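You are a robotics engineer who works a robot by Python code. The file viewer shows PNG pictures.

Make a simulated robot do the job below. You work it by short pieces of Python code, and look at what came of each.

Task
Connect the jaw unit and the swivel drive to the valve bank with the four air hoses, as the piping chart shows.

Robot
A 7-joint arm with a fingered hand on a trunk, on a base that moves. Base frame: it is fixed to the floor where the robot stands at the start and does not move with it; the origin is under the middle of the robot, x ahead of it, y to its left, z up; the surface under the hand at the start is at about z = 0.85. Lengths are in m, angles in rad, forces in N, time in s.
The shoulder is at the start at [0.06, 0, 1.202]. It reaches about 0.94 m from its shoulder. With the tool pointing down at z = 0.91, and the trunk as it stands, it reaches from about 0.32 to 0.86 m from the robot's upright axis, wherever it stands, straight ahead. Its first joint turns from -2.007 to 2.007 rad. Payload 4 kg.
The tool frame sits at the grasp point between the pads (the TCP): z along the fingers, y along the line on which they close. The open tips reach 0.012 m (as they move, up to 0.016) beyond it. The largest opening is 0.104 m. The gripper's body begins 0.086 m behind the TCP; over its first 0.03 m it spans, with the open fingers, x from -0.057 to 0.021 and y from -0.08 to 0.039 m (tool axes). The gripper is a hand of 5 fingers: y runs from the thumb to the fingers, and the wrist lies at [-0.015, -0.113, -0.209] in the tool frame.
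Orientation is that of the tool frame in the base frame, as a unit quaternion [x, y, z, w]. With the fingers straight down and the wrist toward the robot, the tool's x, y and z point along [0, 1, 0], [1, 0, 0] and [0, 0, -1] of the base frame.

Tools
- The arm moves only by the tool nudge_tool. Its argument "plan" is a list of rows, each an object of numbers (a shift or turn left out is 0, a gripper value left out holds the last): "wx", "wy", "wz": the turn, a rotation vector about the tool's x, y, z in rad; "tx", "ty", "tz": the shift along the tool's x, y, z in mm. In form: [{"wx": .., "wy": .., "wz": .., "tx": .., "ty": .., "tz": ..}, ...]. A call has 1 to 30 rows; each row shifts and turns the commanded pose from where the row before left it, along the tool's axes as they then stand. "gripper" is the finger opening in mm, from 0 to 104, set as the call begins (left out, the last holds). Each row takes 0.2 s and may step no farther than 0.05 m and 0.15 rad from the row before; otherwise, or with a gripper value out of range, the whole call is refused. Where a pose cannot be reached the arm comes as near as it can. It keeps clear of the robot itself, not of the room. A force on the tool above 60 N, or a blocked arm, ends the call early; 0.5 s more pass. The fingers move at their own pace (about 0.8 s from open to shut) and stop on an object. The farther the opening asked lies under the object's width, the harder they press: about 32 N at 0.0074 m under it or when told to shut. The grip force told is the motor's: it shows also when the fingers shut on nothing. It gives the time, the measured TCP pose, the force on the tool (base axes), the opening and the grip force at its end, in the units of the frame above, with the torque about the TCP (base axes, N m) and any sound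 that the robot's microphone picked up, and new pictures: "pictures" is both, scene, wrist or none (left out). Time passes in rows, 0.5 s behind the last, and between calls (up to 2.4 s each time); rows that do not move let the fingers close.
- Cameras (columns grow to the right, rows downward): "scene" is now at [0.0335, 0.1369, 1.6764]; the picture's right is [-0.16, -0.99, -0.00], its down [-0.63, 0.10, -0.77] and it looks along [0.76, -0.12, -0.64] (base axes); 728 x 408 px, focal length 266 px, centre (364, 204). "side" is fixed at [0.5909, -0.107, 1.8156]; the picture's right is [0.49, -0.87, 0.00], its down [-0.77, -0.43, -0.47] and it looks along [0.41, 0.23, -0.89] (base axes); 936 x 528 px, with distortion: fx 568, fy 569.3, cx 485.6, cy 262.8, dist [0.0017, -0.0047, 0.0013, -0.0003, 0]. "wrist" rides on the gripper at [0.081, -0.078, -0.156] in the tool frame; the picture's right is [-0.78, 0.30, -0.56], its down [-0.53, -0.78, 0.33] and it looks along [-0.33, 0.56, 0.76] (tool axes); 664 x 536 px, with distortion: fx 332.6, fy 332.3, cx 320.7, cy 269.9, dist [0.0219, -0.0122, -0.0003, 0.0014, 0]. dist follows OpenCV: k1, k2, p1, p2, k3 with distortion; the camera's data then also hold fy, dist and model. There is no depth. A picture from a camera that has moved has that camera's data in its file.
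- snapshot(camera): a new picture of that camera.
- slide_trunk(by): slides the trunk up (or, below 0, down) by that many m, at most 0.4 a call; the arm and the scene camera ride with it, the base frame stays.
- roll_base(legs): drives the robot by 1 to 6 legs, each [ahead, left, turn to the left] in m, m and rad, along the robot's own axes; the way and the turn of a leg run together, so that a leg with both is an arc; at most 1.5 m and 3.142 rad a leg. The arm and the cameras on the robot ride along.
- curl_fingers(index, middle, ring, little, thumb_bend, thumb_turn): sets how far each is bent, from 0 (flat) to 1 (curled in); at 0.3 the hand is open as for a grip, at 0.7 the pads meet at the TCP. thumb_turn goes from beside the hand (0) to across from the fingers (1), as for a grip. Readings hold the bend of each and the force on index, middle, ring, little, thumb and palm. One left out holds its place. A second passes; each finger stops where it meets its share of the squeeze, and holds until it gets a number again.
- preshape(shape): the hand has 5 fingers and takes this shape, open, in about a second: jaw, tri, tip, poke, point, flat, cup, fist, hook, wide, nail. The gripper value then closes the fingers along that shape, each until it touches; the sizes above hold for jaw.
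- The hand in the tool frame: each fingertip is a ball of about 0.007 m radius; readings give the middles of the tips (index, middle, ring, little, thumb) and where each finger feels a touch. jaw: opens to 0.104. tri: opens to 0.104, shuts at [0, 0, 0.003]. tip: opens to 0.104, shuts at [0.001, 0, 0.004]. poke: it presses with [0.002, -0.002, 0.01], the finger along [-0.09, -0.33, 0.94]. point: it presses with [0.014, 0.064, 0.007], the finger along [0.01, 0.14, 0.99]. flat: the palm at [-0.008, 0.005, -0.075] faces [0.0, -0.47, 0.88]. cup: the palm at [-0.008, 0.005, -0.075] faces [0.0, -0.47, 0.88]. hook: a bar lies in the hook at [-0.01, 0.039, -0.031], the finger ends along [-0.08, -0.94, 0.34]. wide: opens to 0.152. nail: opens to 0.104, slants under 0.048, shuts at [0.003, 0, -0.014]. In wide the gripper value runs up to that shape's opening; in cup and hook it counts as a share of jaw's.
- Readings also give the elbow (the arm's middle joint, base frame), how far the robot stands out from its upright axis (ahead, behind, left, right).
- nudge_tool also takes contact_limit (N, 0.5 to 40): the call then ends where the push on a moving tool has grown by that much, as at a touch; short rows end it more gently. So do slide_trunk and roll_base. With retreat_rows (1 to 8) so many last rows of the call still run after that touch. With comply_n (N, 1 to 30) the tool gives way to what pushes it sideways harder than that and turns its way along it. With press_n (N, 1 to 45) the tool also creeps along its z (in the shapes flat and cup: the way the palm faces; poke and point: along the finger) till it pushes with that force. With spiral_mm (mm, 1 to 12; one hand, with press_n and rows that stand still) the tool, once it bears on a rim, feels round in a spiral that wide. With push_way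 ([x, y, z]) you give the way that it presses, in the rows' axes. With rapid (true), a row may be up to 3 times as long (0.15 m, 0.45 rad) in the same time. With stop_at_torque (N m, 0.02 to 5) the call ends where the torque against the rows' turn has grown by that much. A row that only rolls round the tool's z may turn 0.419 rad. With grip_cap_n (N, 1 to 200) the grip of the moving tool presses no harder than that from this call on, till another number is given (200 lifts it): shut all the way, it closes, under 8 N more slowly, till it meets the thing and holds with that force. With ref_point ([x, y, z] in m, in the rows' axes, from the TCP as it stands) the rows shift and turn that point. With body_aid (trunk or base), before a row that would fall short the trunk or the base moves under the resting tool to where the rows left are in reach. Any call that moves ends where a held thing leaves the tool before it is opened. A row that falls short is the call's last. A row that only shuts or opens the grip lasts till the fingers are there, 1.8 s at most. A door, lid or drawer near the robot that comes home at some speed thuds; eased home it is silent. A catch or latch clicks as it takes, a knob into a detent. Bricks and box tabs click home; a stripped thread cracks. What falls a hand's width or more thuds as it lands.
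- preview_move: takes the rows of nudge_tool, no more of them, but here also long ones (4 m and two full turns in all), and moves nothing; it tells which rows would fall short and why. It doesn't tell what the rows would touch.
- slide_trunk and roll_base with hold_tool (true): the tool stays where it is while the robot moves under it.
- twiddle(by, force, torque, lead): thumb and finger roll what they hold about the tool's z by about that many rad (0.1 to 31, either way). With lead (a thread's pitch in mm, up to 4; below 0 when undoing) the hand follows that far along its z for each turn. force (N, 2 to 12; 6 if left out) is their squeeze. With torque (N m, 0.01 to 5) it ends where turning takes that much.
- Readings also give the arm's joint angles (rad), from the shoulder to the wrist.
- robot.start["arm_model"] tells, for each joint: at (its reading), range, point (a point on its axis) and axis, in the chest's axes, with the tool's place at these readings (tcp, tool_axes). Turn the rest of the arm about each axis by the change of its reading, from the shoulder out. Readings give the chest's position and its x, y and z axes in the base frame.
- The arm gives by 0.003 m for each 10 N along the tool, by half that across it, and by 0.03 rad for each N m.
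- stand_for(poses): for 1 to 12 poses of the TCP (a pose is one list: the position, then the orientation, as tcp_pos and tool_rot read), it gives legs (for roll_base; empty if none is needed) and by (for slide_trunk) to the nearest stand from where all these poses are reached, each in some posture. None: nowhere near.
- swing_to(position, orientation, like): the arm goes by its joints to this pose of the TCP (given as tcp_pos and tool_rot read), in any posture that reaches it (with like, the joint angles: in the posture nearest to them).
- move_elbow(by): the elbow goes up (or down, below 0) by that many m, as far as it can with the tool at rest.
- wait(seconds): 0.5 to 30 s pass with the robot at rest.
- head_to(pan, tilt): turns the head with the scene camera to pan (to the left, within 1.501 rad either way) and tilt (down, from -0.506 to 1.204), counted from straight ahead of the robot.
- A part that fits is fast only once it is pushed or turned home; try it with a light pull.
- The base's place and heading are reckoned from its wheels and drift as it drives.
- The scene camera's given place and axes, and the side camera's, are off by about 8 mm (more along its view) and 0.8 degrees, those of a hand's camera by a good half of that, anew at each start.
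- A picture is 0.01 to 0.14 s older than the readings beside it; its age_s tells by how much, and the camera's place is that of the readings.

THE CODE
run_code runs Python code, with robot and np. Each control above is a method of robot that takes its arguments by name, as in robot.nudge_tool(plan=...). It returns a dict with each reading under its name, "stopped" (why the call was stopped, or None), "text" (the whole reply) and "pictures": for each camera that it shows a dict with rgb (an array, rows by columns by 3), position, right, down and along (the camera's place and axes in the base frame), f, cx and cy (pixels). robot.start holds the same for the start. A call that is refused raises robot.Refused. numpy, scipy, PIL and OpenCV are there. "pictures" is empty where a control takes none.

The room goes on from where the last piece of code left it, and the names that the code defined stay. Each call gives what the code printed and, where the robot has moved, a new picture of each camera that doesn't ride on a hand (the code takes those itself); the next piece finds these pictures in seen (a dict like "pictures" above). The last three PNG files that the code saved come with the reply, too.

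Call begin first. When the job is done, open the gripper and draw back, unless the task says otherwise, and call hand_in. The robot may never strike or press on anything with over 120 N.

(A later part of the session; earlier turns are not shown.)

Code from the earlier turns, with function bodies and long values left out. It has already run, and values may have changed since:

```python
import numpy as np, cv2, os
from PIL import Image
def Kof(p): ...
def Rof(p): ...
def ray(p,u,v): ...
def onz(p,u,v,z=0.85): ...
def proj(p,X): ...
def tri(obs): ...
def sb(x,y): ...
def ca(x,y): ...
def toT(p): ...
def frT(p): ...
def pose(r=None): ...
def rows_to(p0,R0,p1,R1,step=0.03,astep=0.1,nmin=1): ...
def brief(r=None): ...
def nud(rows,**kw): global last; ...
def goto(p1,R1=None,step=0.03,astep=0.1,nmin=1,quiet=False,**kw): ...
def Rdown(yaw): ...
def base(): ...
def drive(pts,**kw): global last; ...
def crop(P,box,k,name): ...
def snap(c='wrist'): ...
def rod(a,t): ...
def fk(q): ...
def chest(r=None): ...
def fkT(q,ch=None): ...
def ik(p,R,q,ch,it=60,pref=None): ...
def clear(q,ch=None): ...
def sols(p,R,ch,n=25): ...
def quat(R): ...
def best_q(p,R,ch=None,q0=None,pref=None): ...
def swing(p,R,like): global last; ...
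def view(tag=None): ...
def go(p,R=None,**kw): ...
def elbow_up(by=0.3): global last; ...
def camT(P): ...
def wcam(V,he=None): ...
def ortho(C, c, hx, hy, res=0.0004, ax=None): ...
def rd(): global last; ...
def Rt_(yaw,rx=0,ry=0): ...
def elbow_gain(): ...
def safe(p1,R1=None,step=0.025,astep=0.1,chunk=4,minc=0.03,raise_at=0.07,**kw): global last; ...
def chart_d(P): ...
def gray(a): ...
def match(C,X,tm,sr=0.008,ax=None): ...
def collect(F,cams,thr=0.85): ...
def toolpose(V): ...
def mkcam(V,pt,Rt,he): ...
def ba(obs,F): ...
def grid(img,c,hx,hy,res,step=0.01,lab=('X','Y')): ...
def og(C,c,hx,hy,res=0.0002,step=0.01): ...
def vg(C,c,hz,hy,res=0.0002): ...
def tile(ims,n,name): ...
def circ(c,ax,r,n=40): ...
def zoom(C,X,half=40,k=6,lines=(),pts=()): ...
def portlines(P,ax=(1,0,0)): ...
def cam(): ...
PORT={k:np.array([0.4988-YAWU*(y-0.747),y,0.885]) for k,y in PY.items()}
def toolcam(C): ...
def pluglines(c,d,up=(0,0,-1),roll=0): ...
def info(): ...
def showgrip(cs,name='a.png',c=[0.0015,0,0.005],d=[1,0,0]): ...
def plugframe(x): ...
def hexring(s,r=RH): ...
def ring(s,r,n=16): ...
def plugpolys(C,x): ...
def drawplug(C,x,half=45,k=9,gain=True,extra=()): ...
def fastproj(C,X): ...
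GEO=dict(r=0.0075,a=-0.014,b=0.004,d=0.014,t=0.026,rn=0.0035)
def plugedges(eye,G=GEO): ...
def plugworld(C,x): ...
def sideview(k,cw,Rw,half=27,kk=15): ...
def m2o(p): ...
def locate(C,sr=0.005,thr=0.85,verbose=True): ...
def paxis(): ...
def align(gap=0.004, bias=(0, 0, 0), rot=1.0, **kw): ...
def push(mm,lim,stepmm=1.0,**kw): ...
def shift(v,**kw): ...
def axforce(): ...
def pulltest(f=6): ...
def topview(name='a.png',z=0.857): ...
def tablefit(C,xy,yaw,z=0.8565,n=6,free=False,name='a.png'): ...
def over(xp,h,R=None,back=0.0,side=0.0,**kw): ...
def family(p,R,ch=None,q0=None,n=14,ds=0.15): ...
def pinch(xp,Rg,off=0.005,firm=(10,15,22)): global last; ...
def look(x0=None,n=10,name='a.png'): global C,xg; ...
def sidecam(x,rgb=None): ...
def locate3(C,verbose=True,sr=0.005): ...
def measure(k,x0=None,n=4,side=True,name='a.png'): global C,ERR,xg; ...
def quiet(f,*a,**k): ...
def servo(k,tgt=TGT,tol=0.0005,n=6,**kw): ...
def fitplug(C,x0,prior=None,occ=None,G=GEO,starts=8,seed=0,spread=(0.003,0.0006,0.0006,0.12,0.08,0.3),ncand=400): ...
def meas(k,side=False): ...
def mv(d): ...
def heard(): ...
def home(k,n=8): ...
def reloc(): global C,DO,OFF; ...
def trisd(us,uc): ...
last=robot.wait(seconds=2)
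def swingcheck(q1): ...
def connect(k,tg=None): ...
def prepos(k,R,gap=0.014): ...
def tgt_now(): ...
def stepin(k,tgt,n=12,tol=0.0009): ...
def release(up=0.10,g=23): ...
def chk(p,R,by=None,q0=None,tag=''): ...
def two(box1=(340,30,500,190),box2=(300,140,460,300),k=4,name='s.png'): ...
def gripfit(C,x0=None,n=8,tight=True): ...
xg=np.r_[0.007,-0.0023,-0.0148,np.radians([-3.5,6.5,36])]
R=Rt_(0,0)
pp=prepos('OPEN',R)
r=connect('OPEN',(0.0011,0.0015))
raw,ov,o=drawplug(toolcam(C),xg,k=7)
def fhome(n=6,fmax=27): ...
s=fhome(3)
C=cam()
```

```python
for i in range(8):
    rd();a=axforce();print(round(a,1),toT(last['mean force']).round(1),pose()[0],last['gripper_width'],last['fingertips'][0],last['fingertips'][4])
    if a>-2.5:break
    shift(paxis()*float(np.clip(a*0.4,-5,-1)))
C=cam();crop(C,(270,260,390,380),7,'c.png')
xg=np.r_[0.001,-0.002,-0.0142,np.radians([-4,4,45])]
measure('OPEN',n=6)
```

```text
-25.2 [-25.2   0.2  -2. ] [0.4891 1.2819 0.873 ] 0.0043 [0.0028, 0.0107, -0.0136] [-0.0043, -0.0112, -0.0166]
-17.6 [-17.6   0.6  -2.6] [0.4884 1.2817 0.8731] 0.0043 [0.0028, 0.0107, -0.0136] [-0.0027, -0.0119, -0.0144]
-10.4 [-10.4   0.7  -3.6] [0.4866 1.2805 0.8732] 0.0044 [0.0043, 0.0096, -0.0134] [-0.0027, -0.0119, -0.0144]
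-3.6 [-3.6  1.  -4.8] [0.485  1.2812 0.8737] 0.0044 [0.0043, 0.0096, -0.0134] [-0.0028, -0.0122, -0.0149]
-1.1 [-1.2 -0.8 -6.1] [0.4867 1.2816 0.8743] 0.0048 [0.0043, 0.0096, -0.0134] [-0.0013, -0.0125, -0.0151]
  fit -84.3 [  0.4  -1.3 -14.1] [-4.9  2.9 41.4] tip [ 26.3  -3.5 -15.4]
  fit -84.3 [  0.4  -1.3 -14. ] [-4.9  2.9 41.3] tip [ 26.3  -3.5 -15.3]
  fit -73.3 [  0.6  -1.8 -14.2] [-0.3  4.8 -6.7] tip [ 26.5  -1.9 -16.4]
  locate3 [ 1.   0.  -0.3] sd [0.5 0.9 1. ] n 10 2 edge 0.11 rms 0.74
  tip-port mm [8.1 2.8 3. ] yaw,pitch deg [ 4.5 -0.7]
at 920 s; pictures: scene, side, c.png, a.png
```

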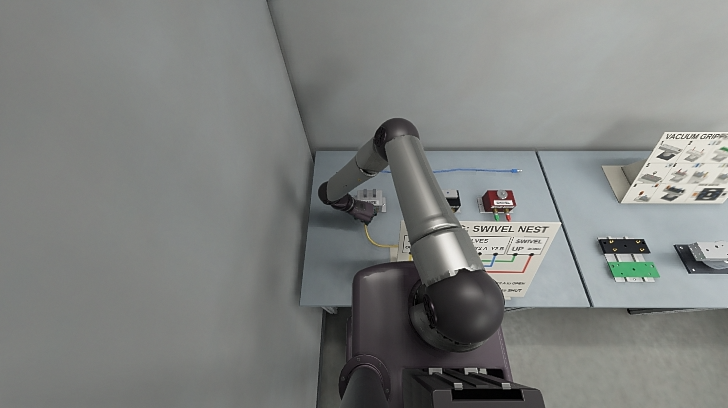

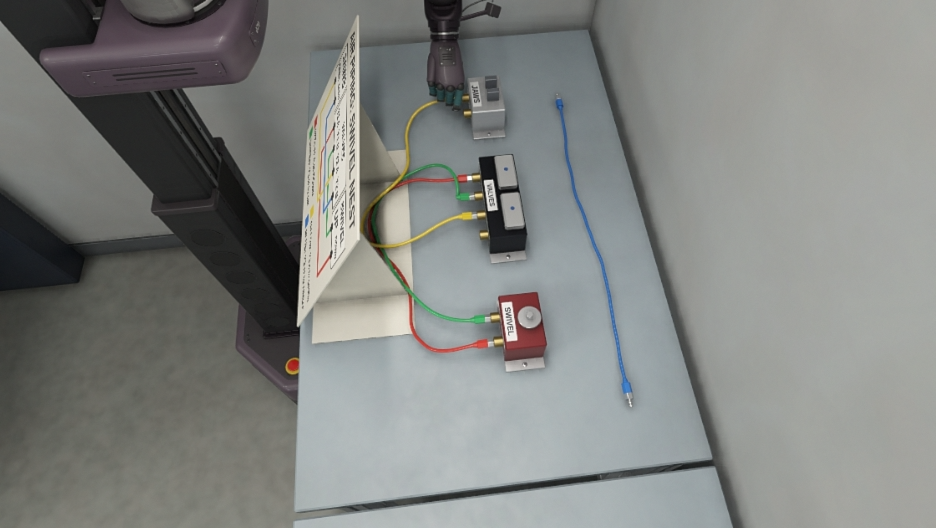

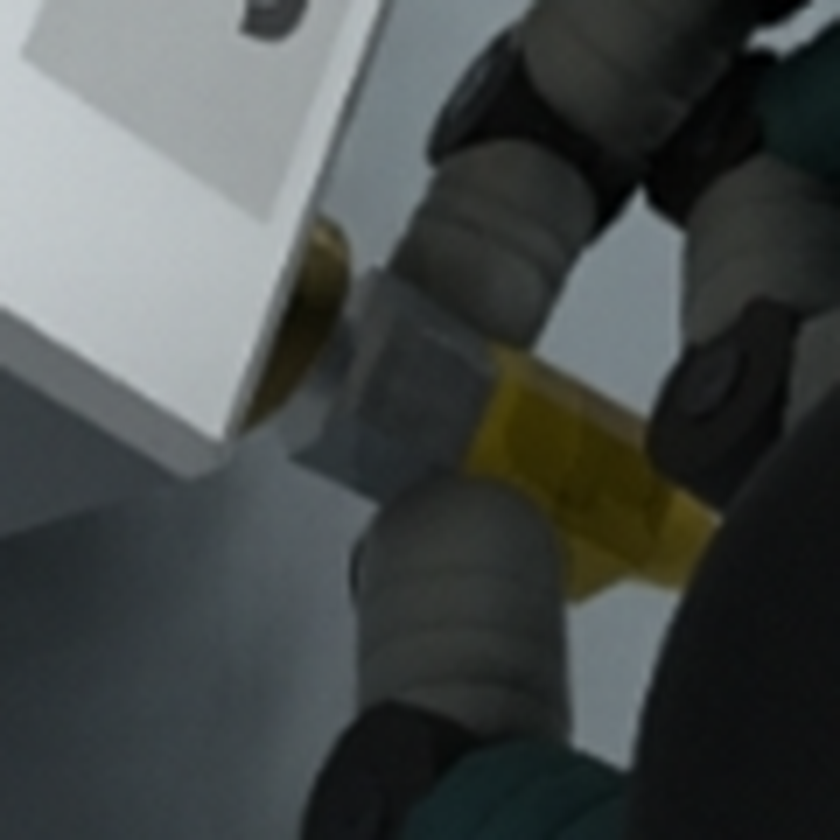

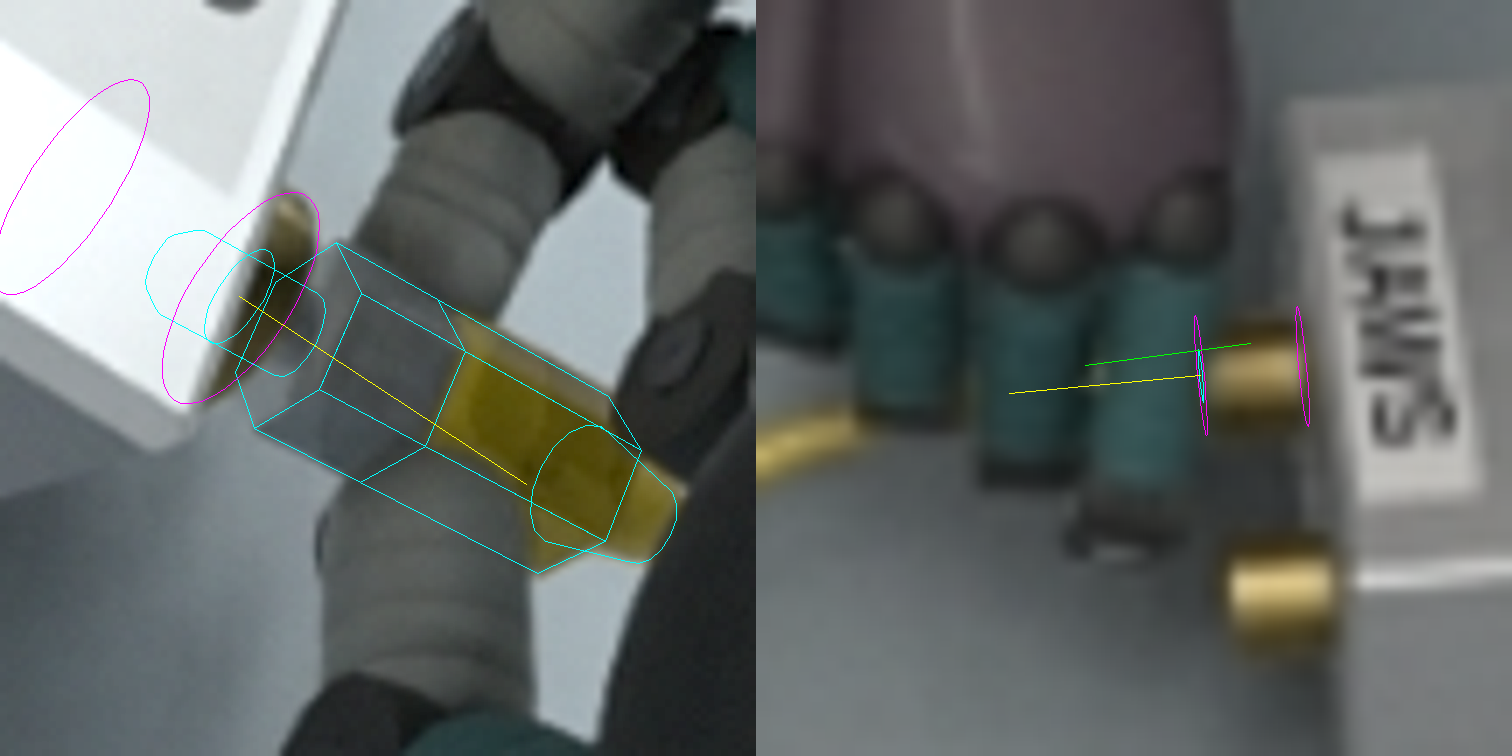

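```python
def unload(n=6,axial=True):
    for i in range(n):
        rd();F=toT(last['mean force'])+[0,0,0.2];print('  F',F.round(1),pose()[0])
        if abs(F).max()<1.0:break
        shift(np.clip(F*[0.4 if axial else 0,0.35,0.35],-1.5,1.5))
unload()
nud([{}]*4,gripper=0,grip_cap_n=8);brief();info()
unload(3)
nud([{}]*4,gripper=17,grip_cap_n=200);brief();info()
C=cam();crop(C,(270,260,390,380),7,'c.png')
```

```text
F [-0.3 -1.5 -6.1] [0.4869 1.2817 0.8743]
  F [-0.2 -1.6 -2.5] [0.4869 1.2817 0.8738]
  F [-0.1  0.9  0.1] [0.4861 1.2814 0.8713]
t 923.4 p [0.4862 1.281  0.8714] x [ 0.998 -0.016 -0.062] z [-0.062  0.003 -0.998] F [-0.6  0.8  1. ] w 0.0062 g 8.5 stop None
   q [-0.23, 1.642, 0.541, 1.288, 1.826, -1.215, -0.157] elb [0.446 1.205 1.377] ff [12.2, 0.0, 0.1, 0.1, 12.8, 0.1]
   ! mean force: [0.58, 0.35, 0.51]
   ! touch: [[0.0024, 0.0056, -0.0142], -, -, -, [-0.0018, -0.0088, -0.0136]]
   ! joints allow a turn about the tool's z of: [4.014, -2.618]
   tips [[0.0029, 0.0099, -0.0133], [-0.0092, -0.0022, -0.0593], [-0.0022, -0.0125, -0.015]] touch [[0.0024, 0.0056, -0.0142], None, None, None, [-0.0018, -0.0088, -0.0136]]
  F [-0.1  0.6  0.4] [0.4861 1.281  0.8713]
t 926.0 p [0.4862 1.281  0.8713] x [ 0.998 -0.014 -0.062] z [-0.062  0.003 -0.998] F [ 1.1 -0.4 -0.3] w 0.017 g 0.0 stop None
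   q [-0.23, 1.642, 0.541, 1.288, 1.826, -1.215, -0.159] elb [0.446 1.205 1.377] ff [0.0, 0.0, 0.0, 0.0, 0.0, 0.0]
   ! mean force: [0.2, 0.15, 0.13]
   ! joints allow a turn about the tool's z of: [4.014, -2.618]
   tips [[0.0032, 0.0168, -0.014], [-0.0083, -0.0038, -0.0483], [0.0019, -0.0169, -0.0144]] touch None
at 926 s; pictures: scene, side, c.png
```

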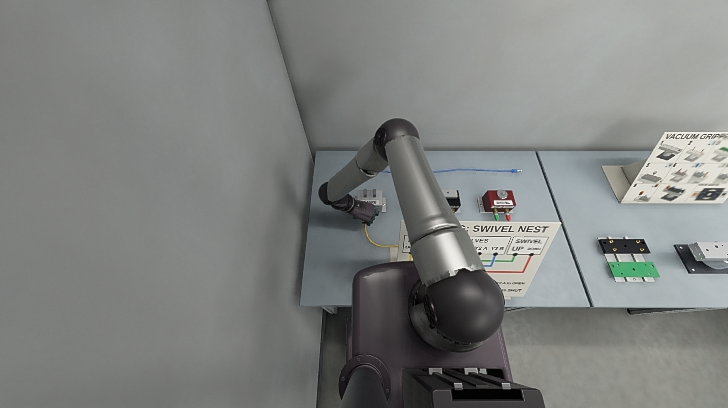

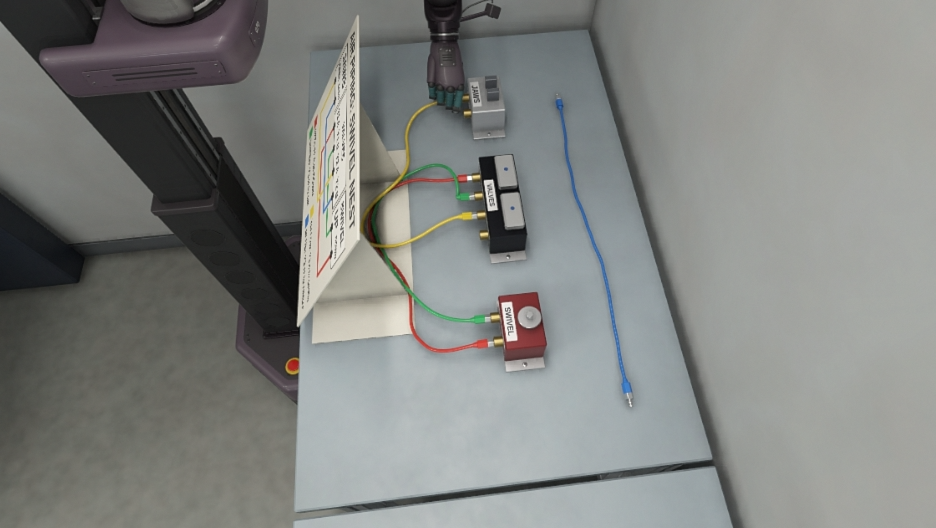

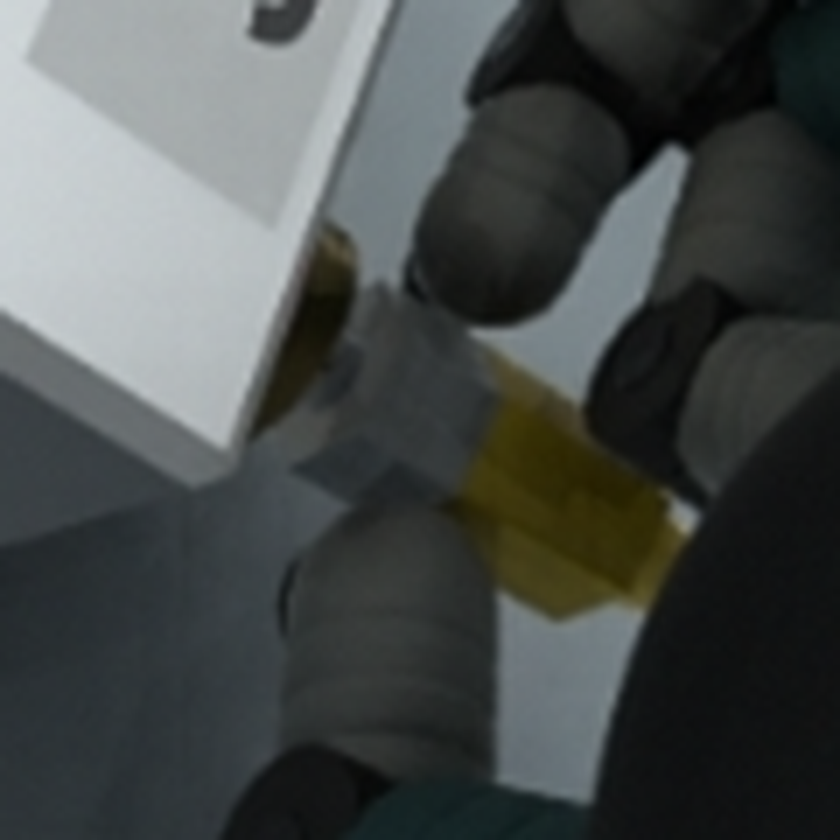

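```python
shift(-paxis()*4);shift(-paxis()*4);brief()
C=cam();T=toolcam(C);P=m2o(PORT['OPEN'])+locate3(C);pt,Rt=C['tool']
cexp=(P+paxis()*(0.008-GEO['t'])+[0,0.0011,0.0015]-pt)@Rt;dexp=paxis()@Rt
print('expected',cexp,dexp)
ft=np.array(last['fingertips']);th=proj(T,ft[4])[0];kn=proj(T,ft[4]+[0,-0.02,-0.012])[0]
def occ(uv):
    d=kn-th;t=np.clip((uv-th)@d/(d@d),0,1);return (np.linalg.norm(uv-th-t[:,None]*d,axis=1)<17.5)|(uv[:,0]+0.45*(uv[:,1]-345)>361)|(uv[:,0]+0.5*(uv[:,1]-305)<305)
def pr(x):
    c,R=plugframe(x);m=c+R[:,0]*(GEO['t']-0.006);e=m-(cexp+dexp*(GEO['t']-0.006));e=e-dexp*(e@dexp)
    return 0.5*(e@e/0.0008**2+np.sum((R[:,0]-dexp)**2)/0.07**2)
out=fitplug(T,np.r_[cexp,0,0.06,0.6],pr,occ,starts=8)
for f,x in out[:4]:print(round(f),(x[:3]*1000).round(1),np.degrees(x[3:]).round(1))
xo=out[0][1];raw,ov,o=drawplug(T,xo,k=7);tile([raw,ov],2,'a.png');info()
```

```text
t 927.7 p [0.4795 1.28   0.8717] x [ 0.998 -0.012 -0.064] z [-0.064  0.003 -0.998] F [-1.3  0.4  0.2] w 0.017 g 0.1 stop None
   q [-0.23, 1.639, 0.539, 1.312, 1.82, -1.208, -0.138] elb [0.447 1.204 1.378] ff [0.0, 0.1, 0.0, 0.1, 0.4, 0.0]
   ! touch: [-, -, -, -, [0.0029, -0.0098, -0.0139]]
   ! joints allow a turn about the tool's z of: [4.014, -2.793]
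  locate3 [ 1.   0.6 -0.2] sd [0.3 0.5 0.7] n 15 2 edge -0.05 rms 0.42
expected [ 0.0074 -0.0046 -0.0147] [ 0.998  -0.0027 -0.0631]
-122 [  6.5  -3.5 -14.2] [-3.5  5.1 38.9]
-122 [  6.5  -3.5 -14.2] [-3.5  5.1 38.9]
-122 [  6.5  -3.5 -14.1] [-3.5  5.1 38.9]
-122 [  6.5  -3.5 -14.1] [-3.5  5.1 38.9]
   tips [[0.0032, 0.0168, -0.014], [-0.0083, -0.0038, -0.0483], [0.0019, -0.0169, -0.0144]] touch [None, None, None, None, [0.0027, -0.0093, -0.0141]]
at 928 s; pictures: scene, side, a.png
```

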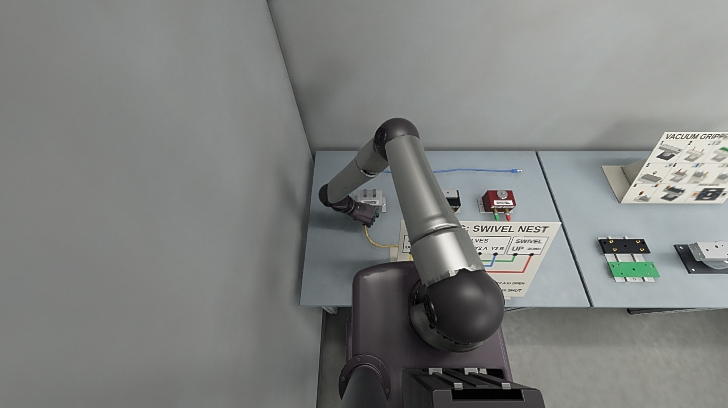

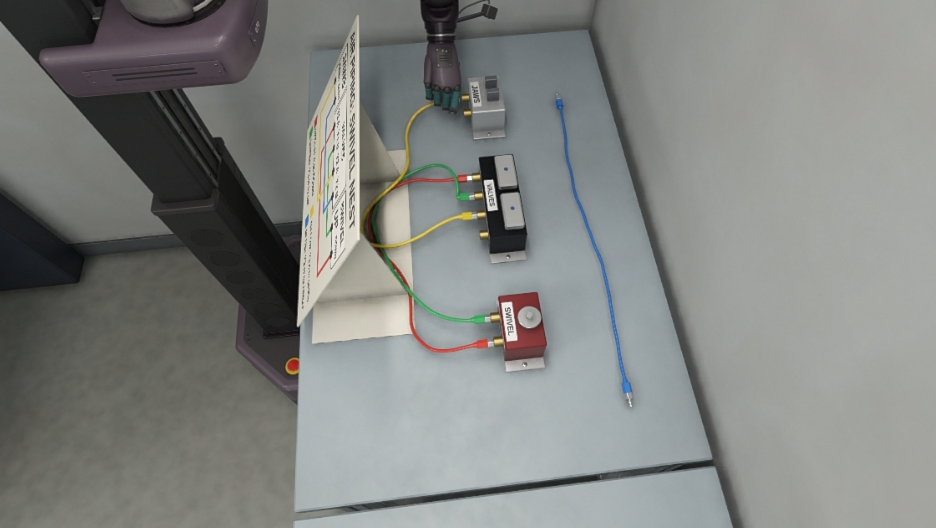

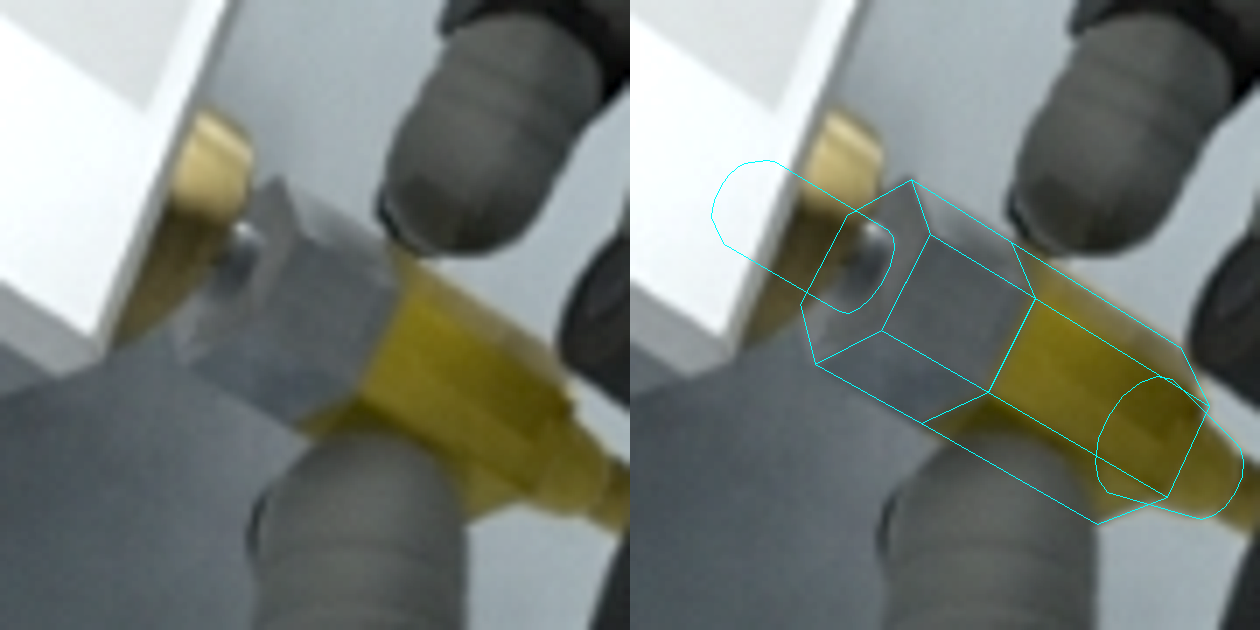

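```python
shift([-1.5,3.0,0]);brief()
for f in (5,12,22,32):
    nud([{}]*5,gripper=0,grip_cap_n=f);print(f,last['gripper_width'],toT(last['mean force']).round(1),last['fingertips'][0],last['fingertips'][4])
    if f in(12,32):unload(3,axial=False)
xg=np.r_[0.0075,-0.0015,-0.0142,np.radians([-1,4,39])]
meas('OPEN');raw,ov,o=drawplug(toolcam(C),xg,k=7);tile([raw,ov],2,'a.png')
```

```text
t 928.8 p [0.4777 1.2823 0.8728] x [ 0.998 -0.012 -0.064] z [-0.064  0.003 -0.998] F [ 0.1 -0.1  0.6] w 0.017 g 0.0 stop None
   q [-0.236, 1.639, 0.541, 1.309, 1.822, -1.211, -0.136] elb [0.445 1.208 1.379] ff [0.1, 0.1, 0.0, 0.0, 0.0, 0.0]
   ! joints allow a turn about the tool's z of: [4.014, -2.793]
5 0.0103 [-0.4 -0.1 -0. ] [0.004, 0.0119, -0.0134] [0.0035, -0.0131, -0.0157]
12 0.0085 [-0.8  0.1 -0. ] [0.0041, 0.0112, -0.0144] [0.0035, -0.0131, -0.0157]
  F [-1.1  0.2  0.6] [0.4775 1.2825 0.8728]
  F [-0.   0.5  0.1] [0.4774 1.2824 0.8729]
22 0.0081 [-0.4  0.3 -0.2] [0.003, 0.0096, -0.0138] [0.0025, -0.0123, -0.0159]
32 0.0072 [-0.3  0.9  0.1] [0.0046, 0.0101, -0.0136] [0.0034, -0.0115, -0.016]
  F [-0.4  0.9 -0. ] [0.4773 1.2826 0.873 ]
  m [6.8 1.6 1.6] [2.2 0.5] F [-0.1  0.7 -0.2] tcp [0.4774 1.2828 0.8733] g [  7.6  -1.  -14.2] [-2.  4. 40.] -96.5  [0.7 0.6 0.6] sd
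at 937 s; pictures: scene, side, a.png
```

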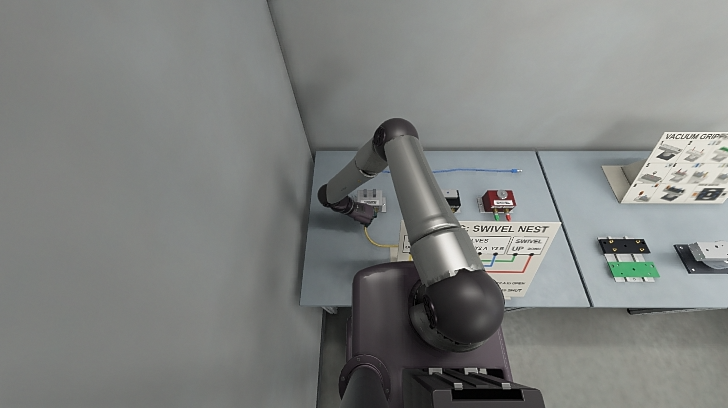

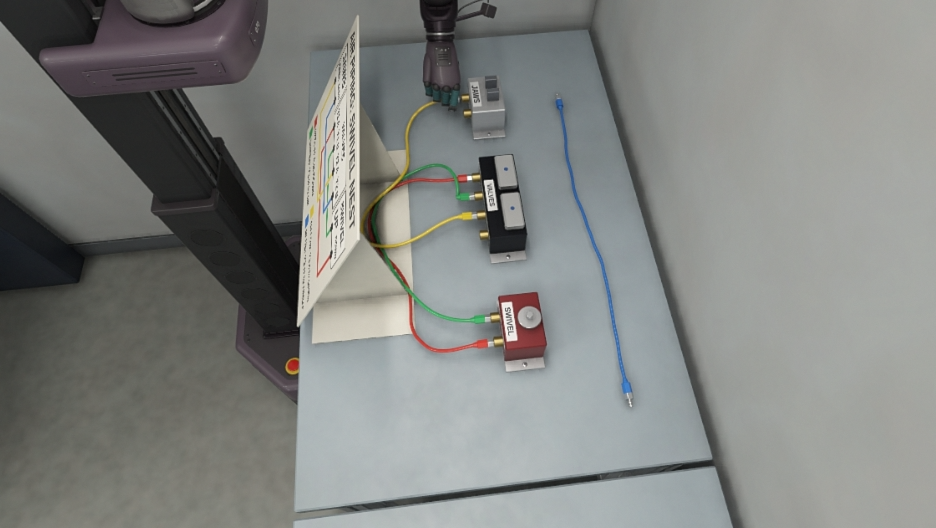

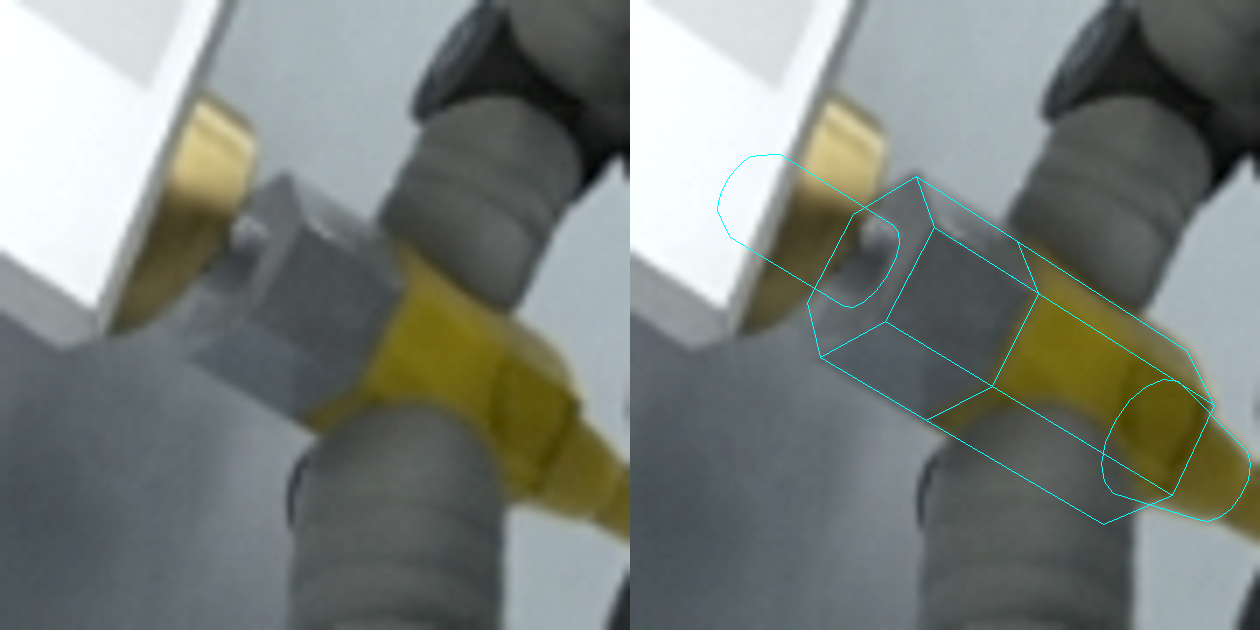

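```python
def home2(k,n=6,by=0.5,fmax=25):
    global xg
    x00=xg.copy()
    for i in range(n):
        F=toT(last['mean force']);ax=paxis();lat=np.cross([0,0,1],ax)
        cz=np.clip((F[2]+0.3)*0.3,-0.8,0.8);cy=by if F[1]>-2.5 else 0
        p,R=pose();v=R.T@(ax*4+cy*lat+[0,0,cz])/4
        nud([dict(tx=float(v[0]),ty=float(v[1]),tz=float(v[2]))]*4,contact_limit=14);h=heard()
        print('  push',toT(last['ft_force']).round(1),h,last['stopped'],last['gripper_width'],last['fingertips'][0],last['fingertips'][4])
        xg=np.r_[xg[0],x00[1:]];e,dd=meas(k)
        if h or heard():return True
        if axforce()<-fmax or last['gripper_width']<0.004:break
    return False
s=home2('OPEN');print(s)
raw,ov,o=drawplug(toolcam(C),xg,k=7);tile([raw,ov],2,'a.png')
```

```text
push [-6.3 -0.5  0.9] [] None 0.0071 [0.0028, 0.0098, -0.0142] [0.0028, -0.0106, -0.017]
  m [7.2 1.9 2.2] [2.5 0.8] F [-6.6 -1.1  0. ] tcp [0.4786 1.2826 0.8726] g [  7.3  -1.1 -14.9] [-3.  4. 39.] -96.7  [1.1 0.5 0.2] sd 
  push [-11.6  -2.3   0.3] [] None 0.0071 [0.0036, 0.0111, -0.0144] [0.0028, -0.0106, -0.017]
  m [7.3 1.7 1.5] [2.  0.6] F [-11.7  -2.1   0. ] tcp [0.4795 1.2834 0.8715] g [  6.4  -0.9 -14.3] [-2.  4. 40.] -96.9  [ 1.1  0.9 -0.8] 
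  push [-15.   -2.2  -0.1] [] None 0.0075 [0.0036, 0.0111, -0.0144] [0.002, -0.0113, -0.0155]
  m [8.5 1.8 1.9] [1.3 1.6] F [-16.   -2.3   0.7] tcp [0.4804 1.2825 0.8715] g [  6.2  -0.8 -14.6] [ -2.   5. -21.] -94.9  [ 0.6 -0.5 -0.4] 
  push [-16.   -3.3  -0.2] ['heard: snap'] None 0.0076 [0.0036, 0.0111, -0.0144] [0.002, -0.0113, -0.0155]
  m [12.6  2.3  2.6] [1.3 2.4] F [-16.   -3.1  -0.7] tcp [0.4842 1.2839 0.8721] g [  6.3  -0.7 -14.6] [-2.  6. 39.] -91.6  [ 0.5  0.5 -0.3] 
True
at 945 s; pictures: scene, side, a.png
```

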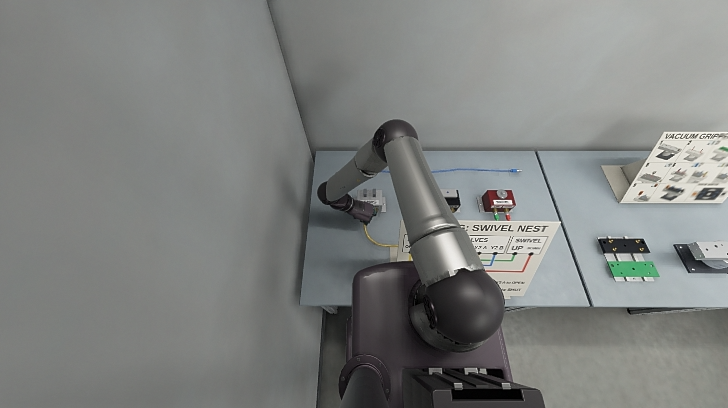

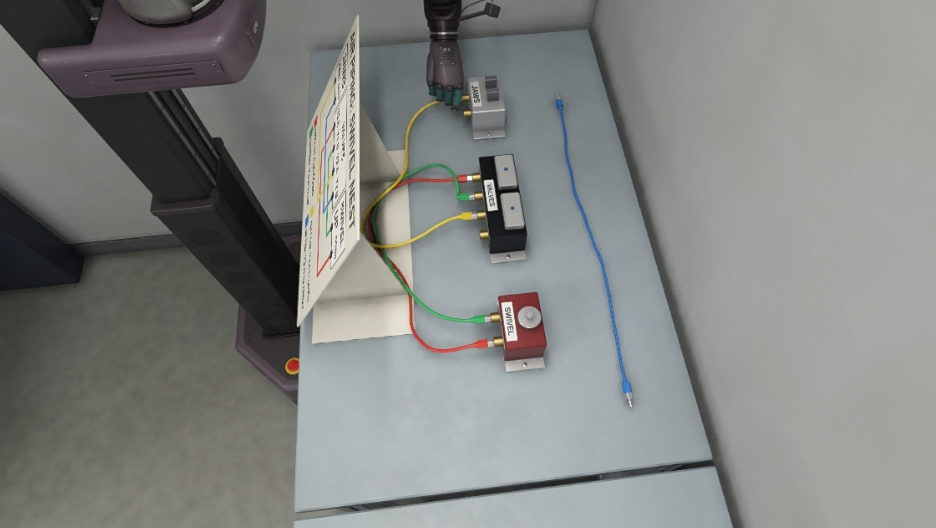

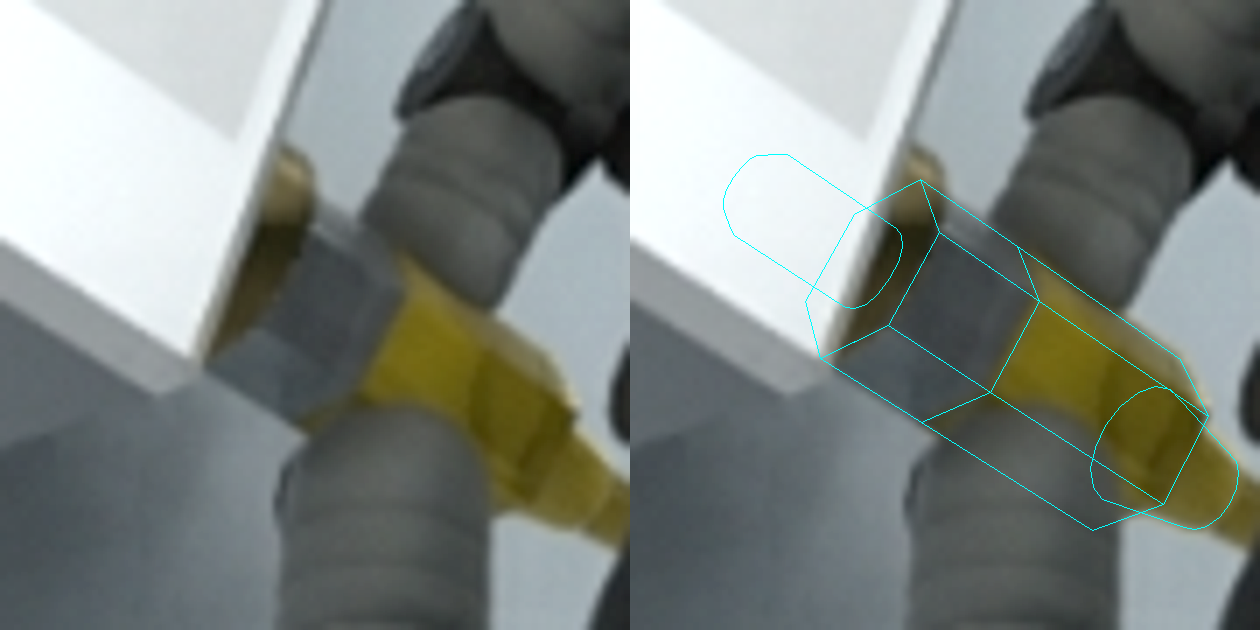

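```python
pulltest();e,dd=meas('OPEN')
raw,ov,o=drawplug(toolcam(C),xg,k=7);tile([raw,ov],2,'a.png')
if e[0]>0.0105 and axforce()>3:
    print(release(0.14))
    ok=safe([0.60,1.26,1.03],Rdown(50),chunk=3,minc=0.035)
    if ok: ok=safe([0.70,1.26,0.96],Rdown(90),chunk=3,minc=0.035)
    topview('top.png')
```

```text
ax -16.0 [0.4845 1.2844 0.8723]
   ax -7.9 [0.4842 1.2834 0.8727]
   ax 0.4 [0.4828 1.2849 0.8725]
   ax 4.4 [0.4816 1.2835 0.8728]
   ax 7.5 [0.4815 1.2832 0.873 ]
  m [11.7  1.5  1.3] [-1.3 -0.1] F [ 7.7 -2.1 -2. ] tcp [0.4815 1.2836 0.8737] g [  8.5  -0.7 -13.4] [ 1.  3. 39.] -88.4  [ 0.7 -0.3  0.3] 
t 953.6 p [0.4823 1.2859 0.8736] x [ 0.998 -0.014 -0.062] z [-0.062  0.003 -0.998] F [-0.1 -0.4  0.7] w 0.0244 g 0.1 stop None
   q [-0.237, 1.642, 0.548, 1.292, 1.826, -1.222, -0.148] elb [0.448 1.21  1.38 ] ff [0.0, 0.1, 0.0, 0.1, 0.0, 0.1]
   ! mean force: [-0.47, -0.56, 0.14]
   ! joints allow a turn about the tool's z of: [4.014, -2.618]
t 957.3 p [0.4809 1.2856 1.01  ] x [ 0.998 -0.014 -0.063] z [-0.063  0.004 -0.998] F [0.1 0.1 0.1] w 0.0244 g 0.1 stop None
   q [-0.148, 1.318, 0.653, 1.578, 1.922, -1.333, -0.148] elb [0.439 1.176 1.493] ff [0.0, 0.0, 0.1, 0.0, 0.0, 0.0]
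   ! joints allow a turn about the tool's z of: [4.014, -5.76]
   clear [(0.161, 0.118), (0.169, 0.116)]
True
t 960.9 p [0.5997 1.2598 1.03  ] x [0.644 0.765 0.004] z [-0.001  0.006 -1.   ] F [-0.   0.3 -0.1] w 0.0244 g 0.0 stop None
   q [-0.049, 1.189, 0.524, 1.679, 1.353, -0.965, -0.674] elb [0.429 1.144 1.534] ff [0.0, 0.0, 0.0, 0.0, 0.0, 0.0]
   ! joints allow a turn about the tool's z of: [5.061, -4.363]
   clear [(0.183, 0.13), (0.174, 0.142), (0.169, 0.147)]
t 964.7 p [0.6999 1.2582 0.9592] x [-0.004  1.     0.001] z [-0.004  0.001 -1.   ] F [ 0.9  0.1 -1.1] w 0.0244 g 0.1 stop None
   q [0.019, 1.379, 0.375, 1.365, 0.888, -0.414, -1.038] elb [0.449 1.122 1.472] ff [0.0, 0.0, 0.0, 0.0, 0.0, 0.1]
   ! joints allow a turn about the tool's z of: [1.745, -1.92]
   clear [(0.166, 0.142), (0.169, 0.109), (0.177, 0.077)]
at 965 s; pictures: scene, side, a.png, top.png
```

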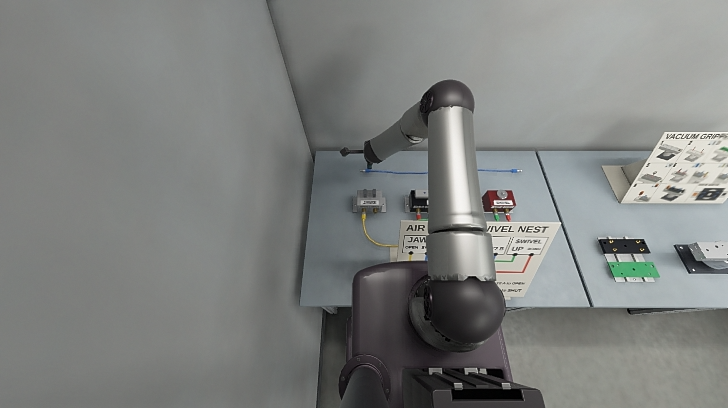

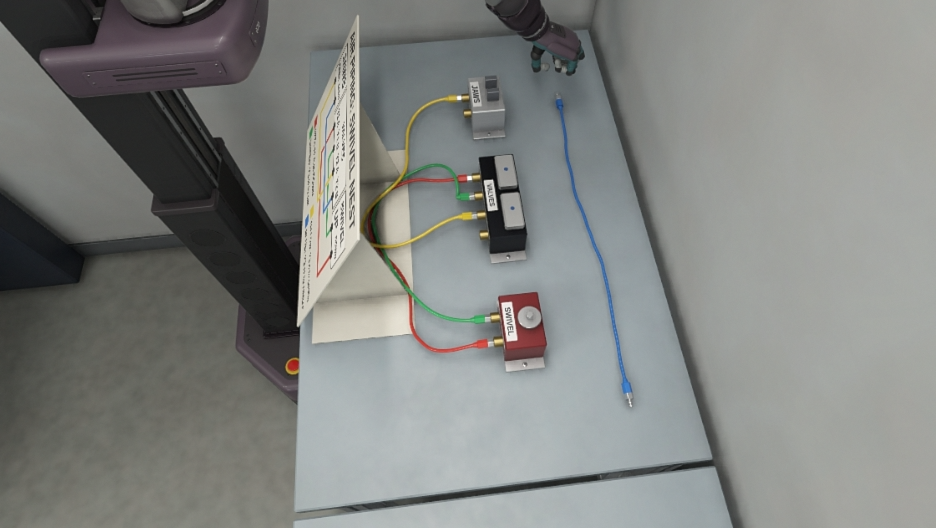

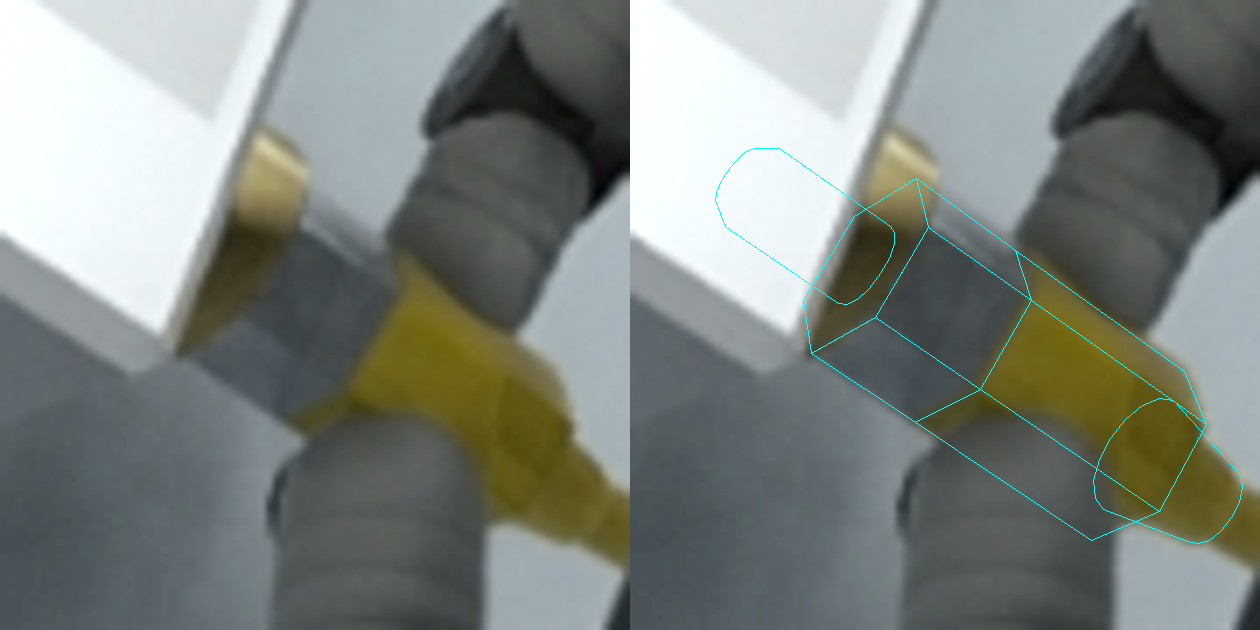

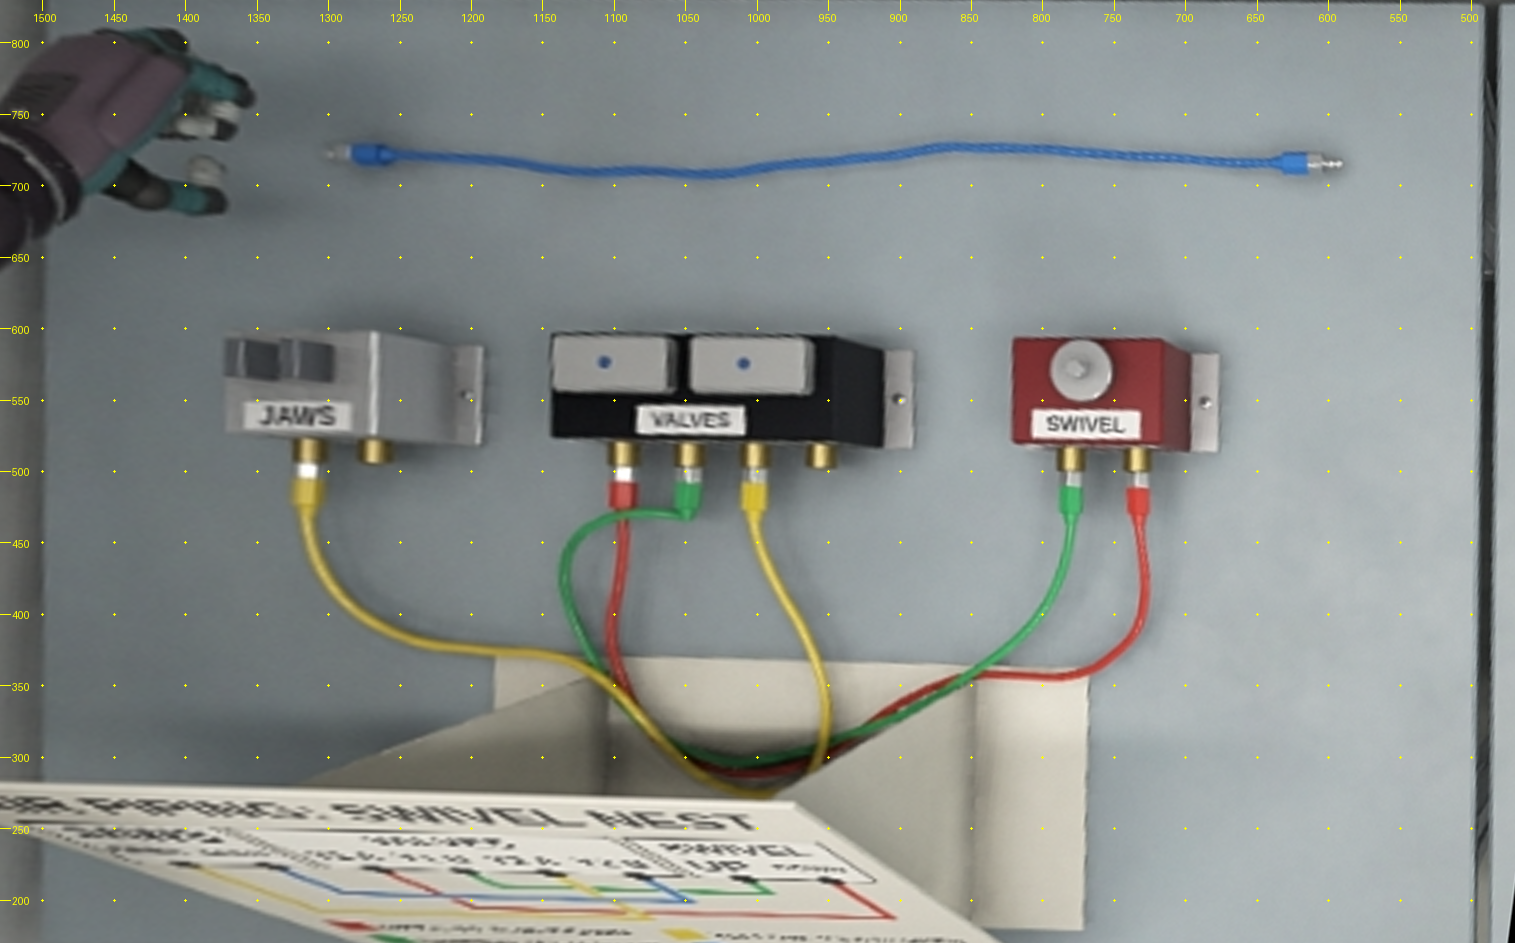

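```python
C=cam();Image.fromarray(og(C,[0.721,1.27,0.857],0.04,0.05)).save('o.png')
xp=tablefit(C,(0.723,1.273),90)
Rg=Rdown(np.degrees(xp[3]))
if abs(np.degrees(xp[3])-90)<10 and np.linalg.norm(xp[:2]-[0.723,1.273])<0.008:
    goto(xp[:3]-Rg@[0.0055,0,-0.0135]+[0,0,0.02],Rg,step=0.015,gripper=26,contact_limit=6)
    print(clear(last['joint angles']))
    C=cam();xp=tablefit(C,xp[:2],np.degrees(xp[3]),name='t.png')
```

```text
tablefit [-132, -132, -132, -132, -132, -121, -121] [0.7238 1.271  0.8565] [89.2 -0.2 -2.1]
t 969.6 p [0.7216 1.2661 0.8658] x [ 0.013  1.    -0.001] z [ 0.002 -0.001 -1.   ] F [-0.   0.6  0.2] w 0.0258 g 0.0 stop None
   q [-0.047, 1.669, 0.351, 1.023, 0.895, -0.368, -1.066] elb [0.456 1.143 1.374] ff [0.2, 0.0, 0.0, 0.1, 0.0, 0.1]
   ! joints allow a turn about the tool's z of: [1.222, -1.396]
(0.129, 0.055)
  tablefit [-144, -144, -144, -144, -144, -144, -144] [0.7234 1.2713 0.8565] [89.5 -1.3  5.1]
at 970 s; pictures: scene, side, o.png, a.png, t.png
```

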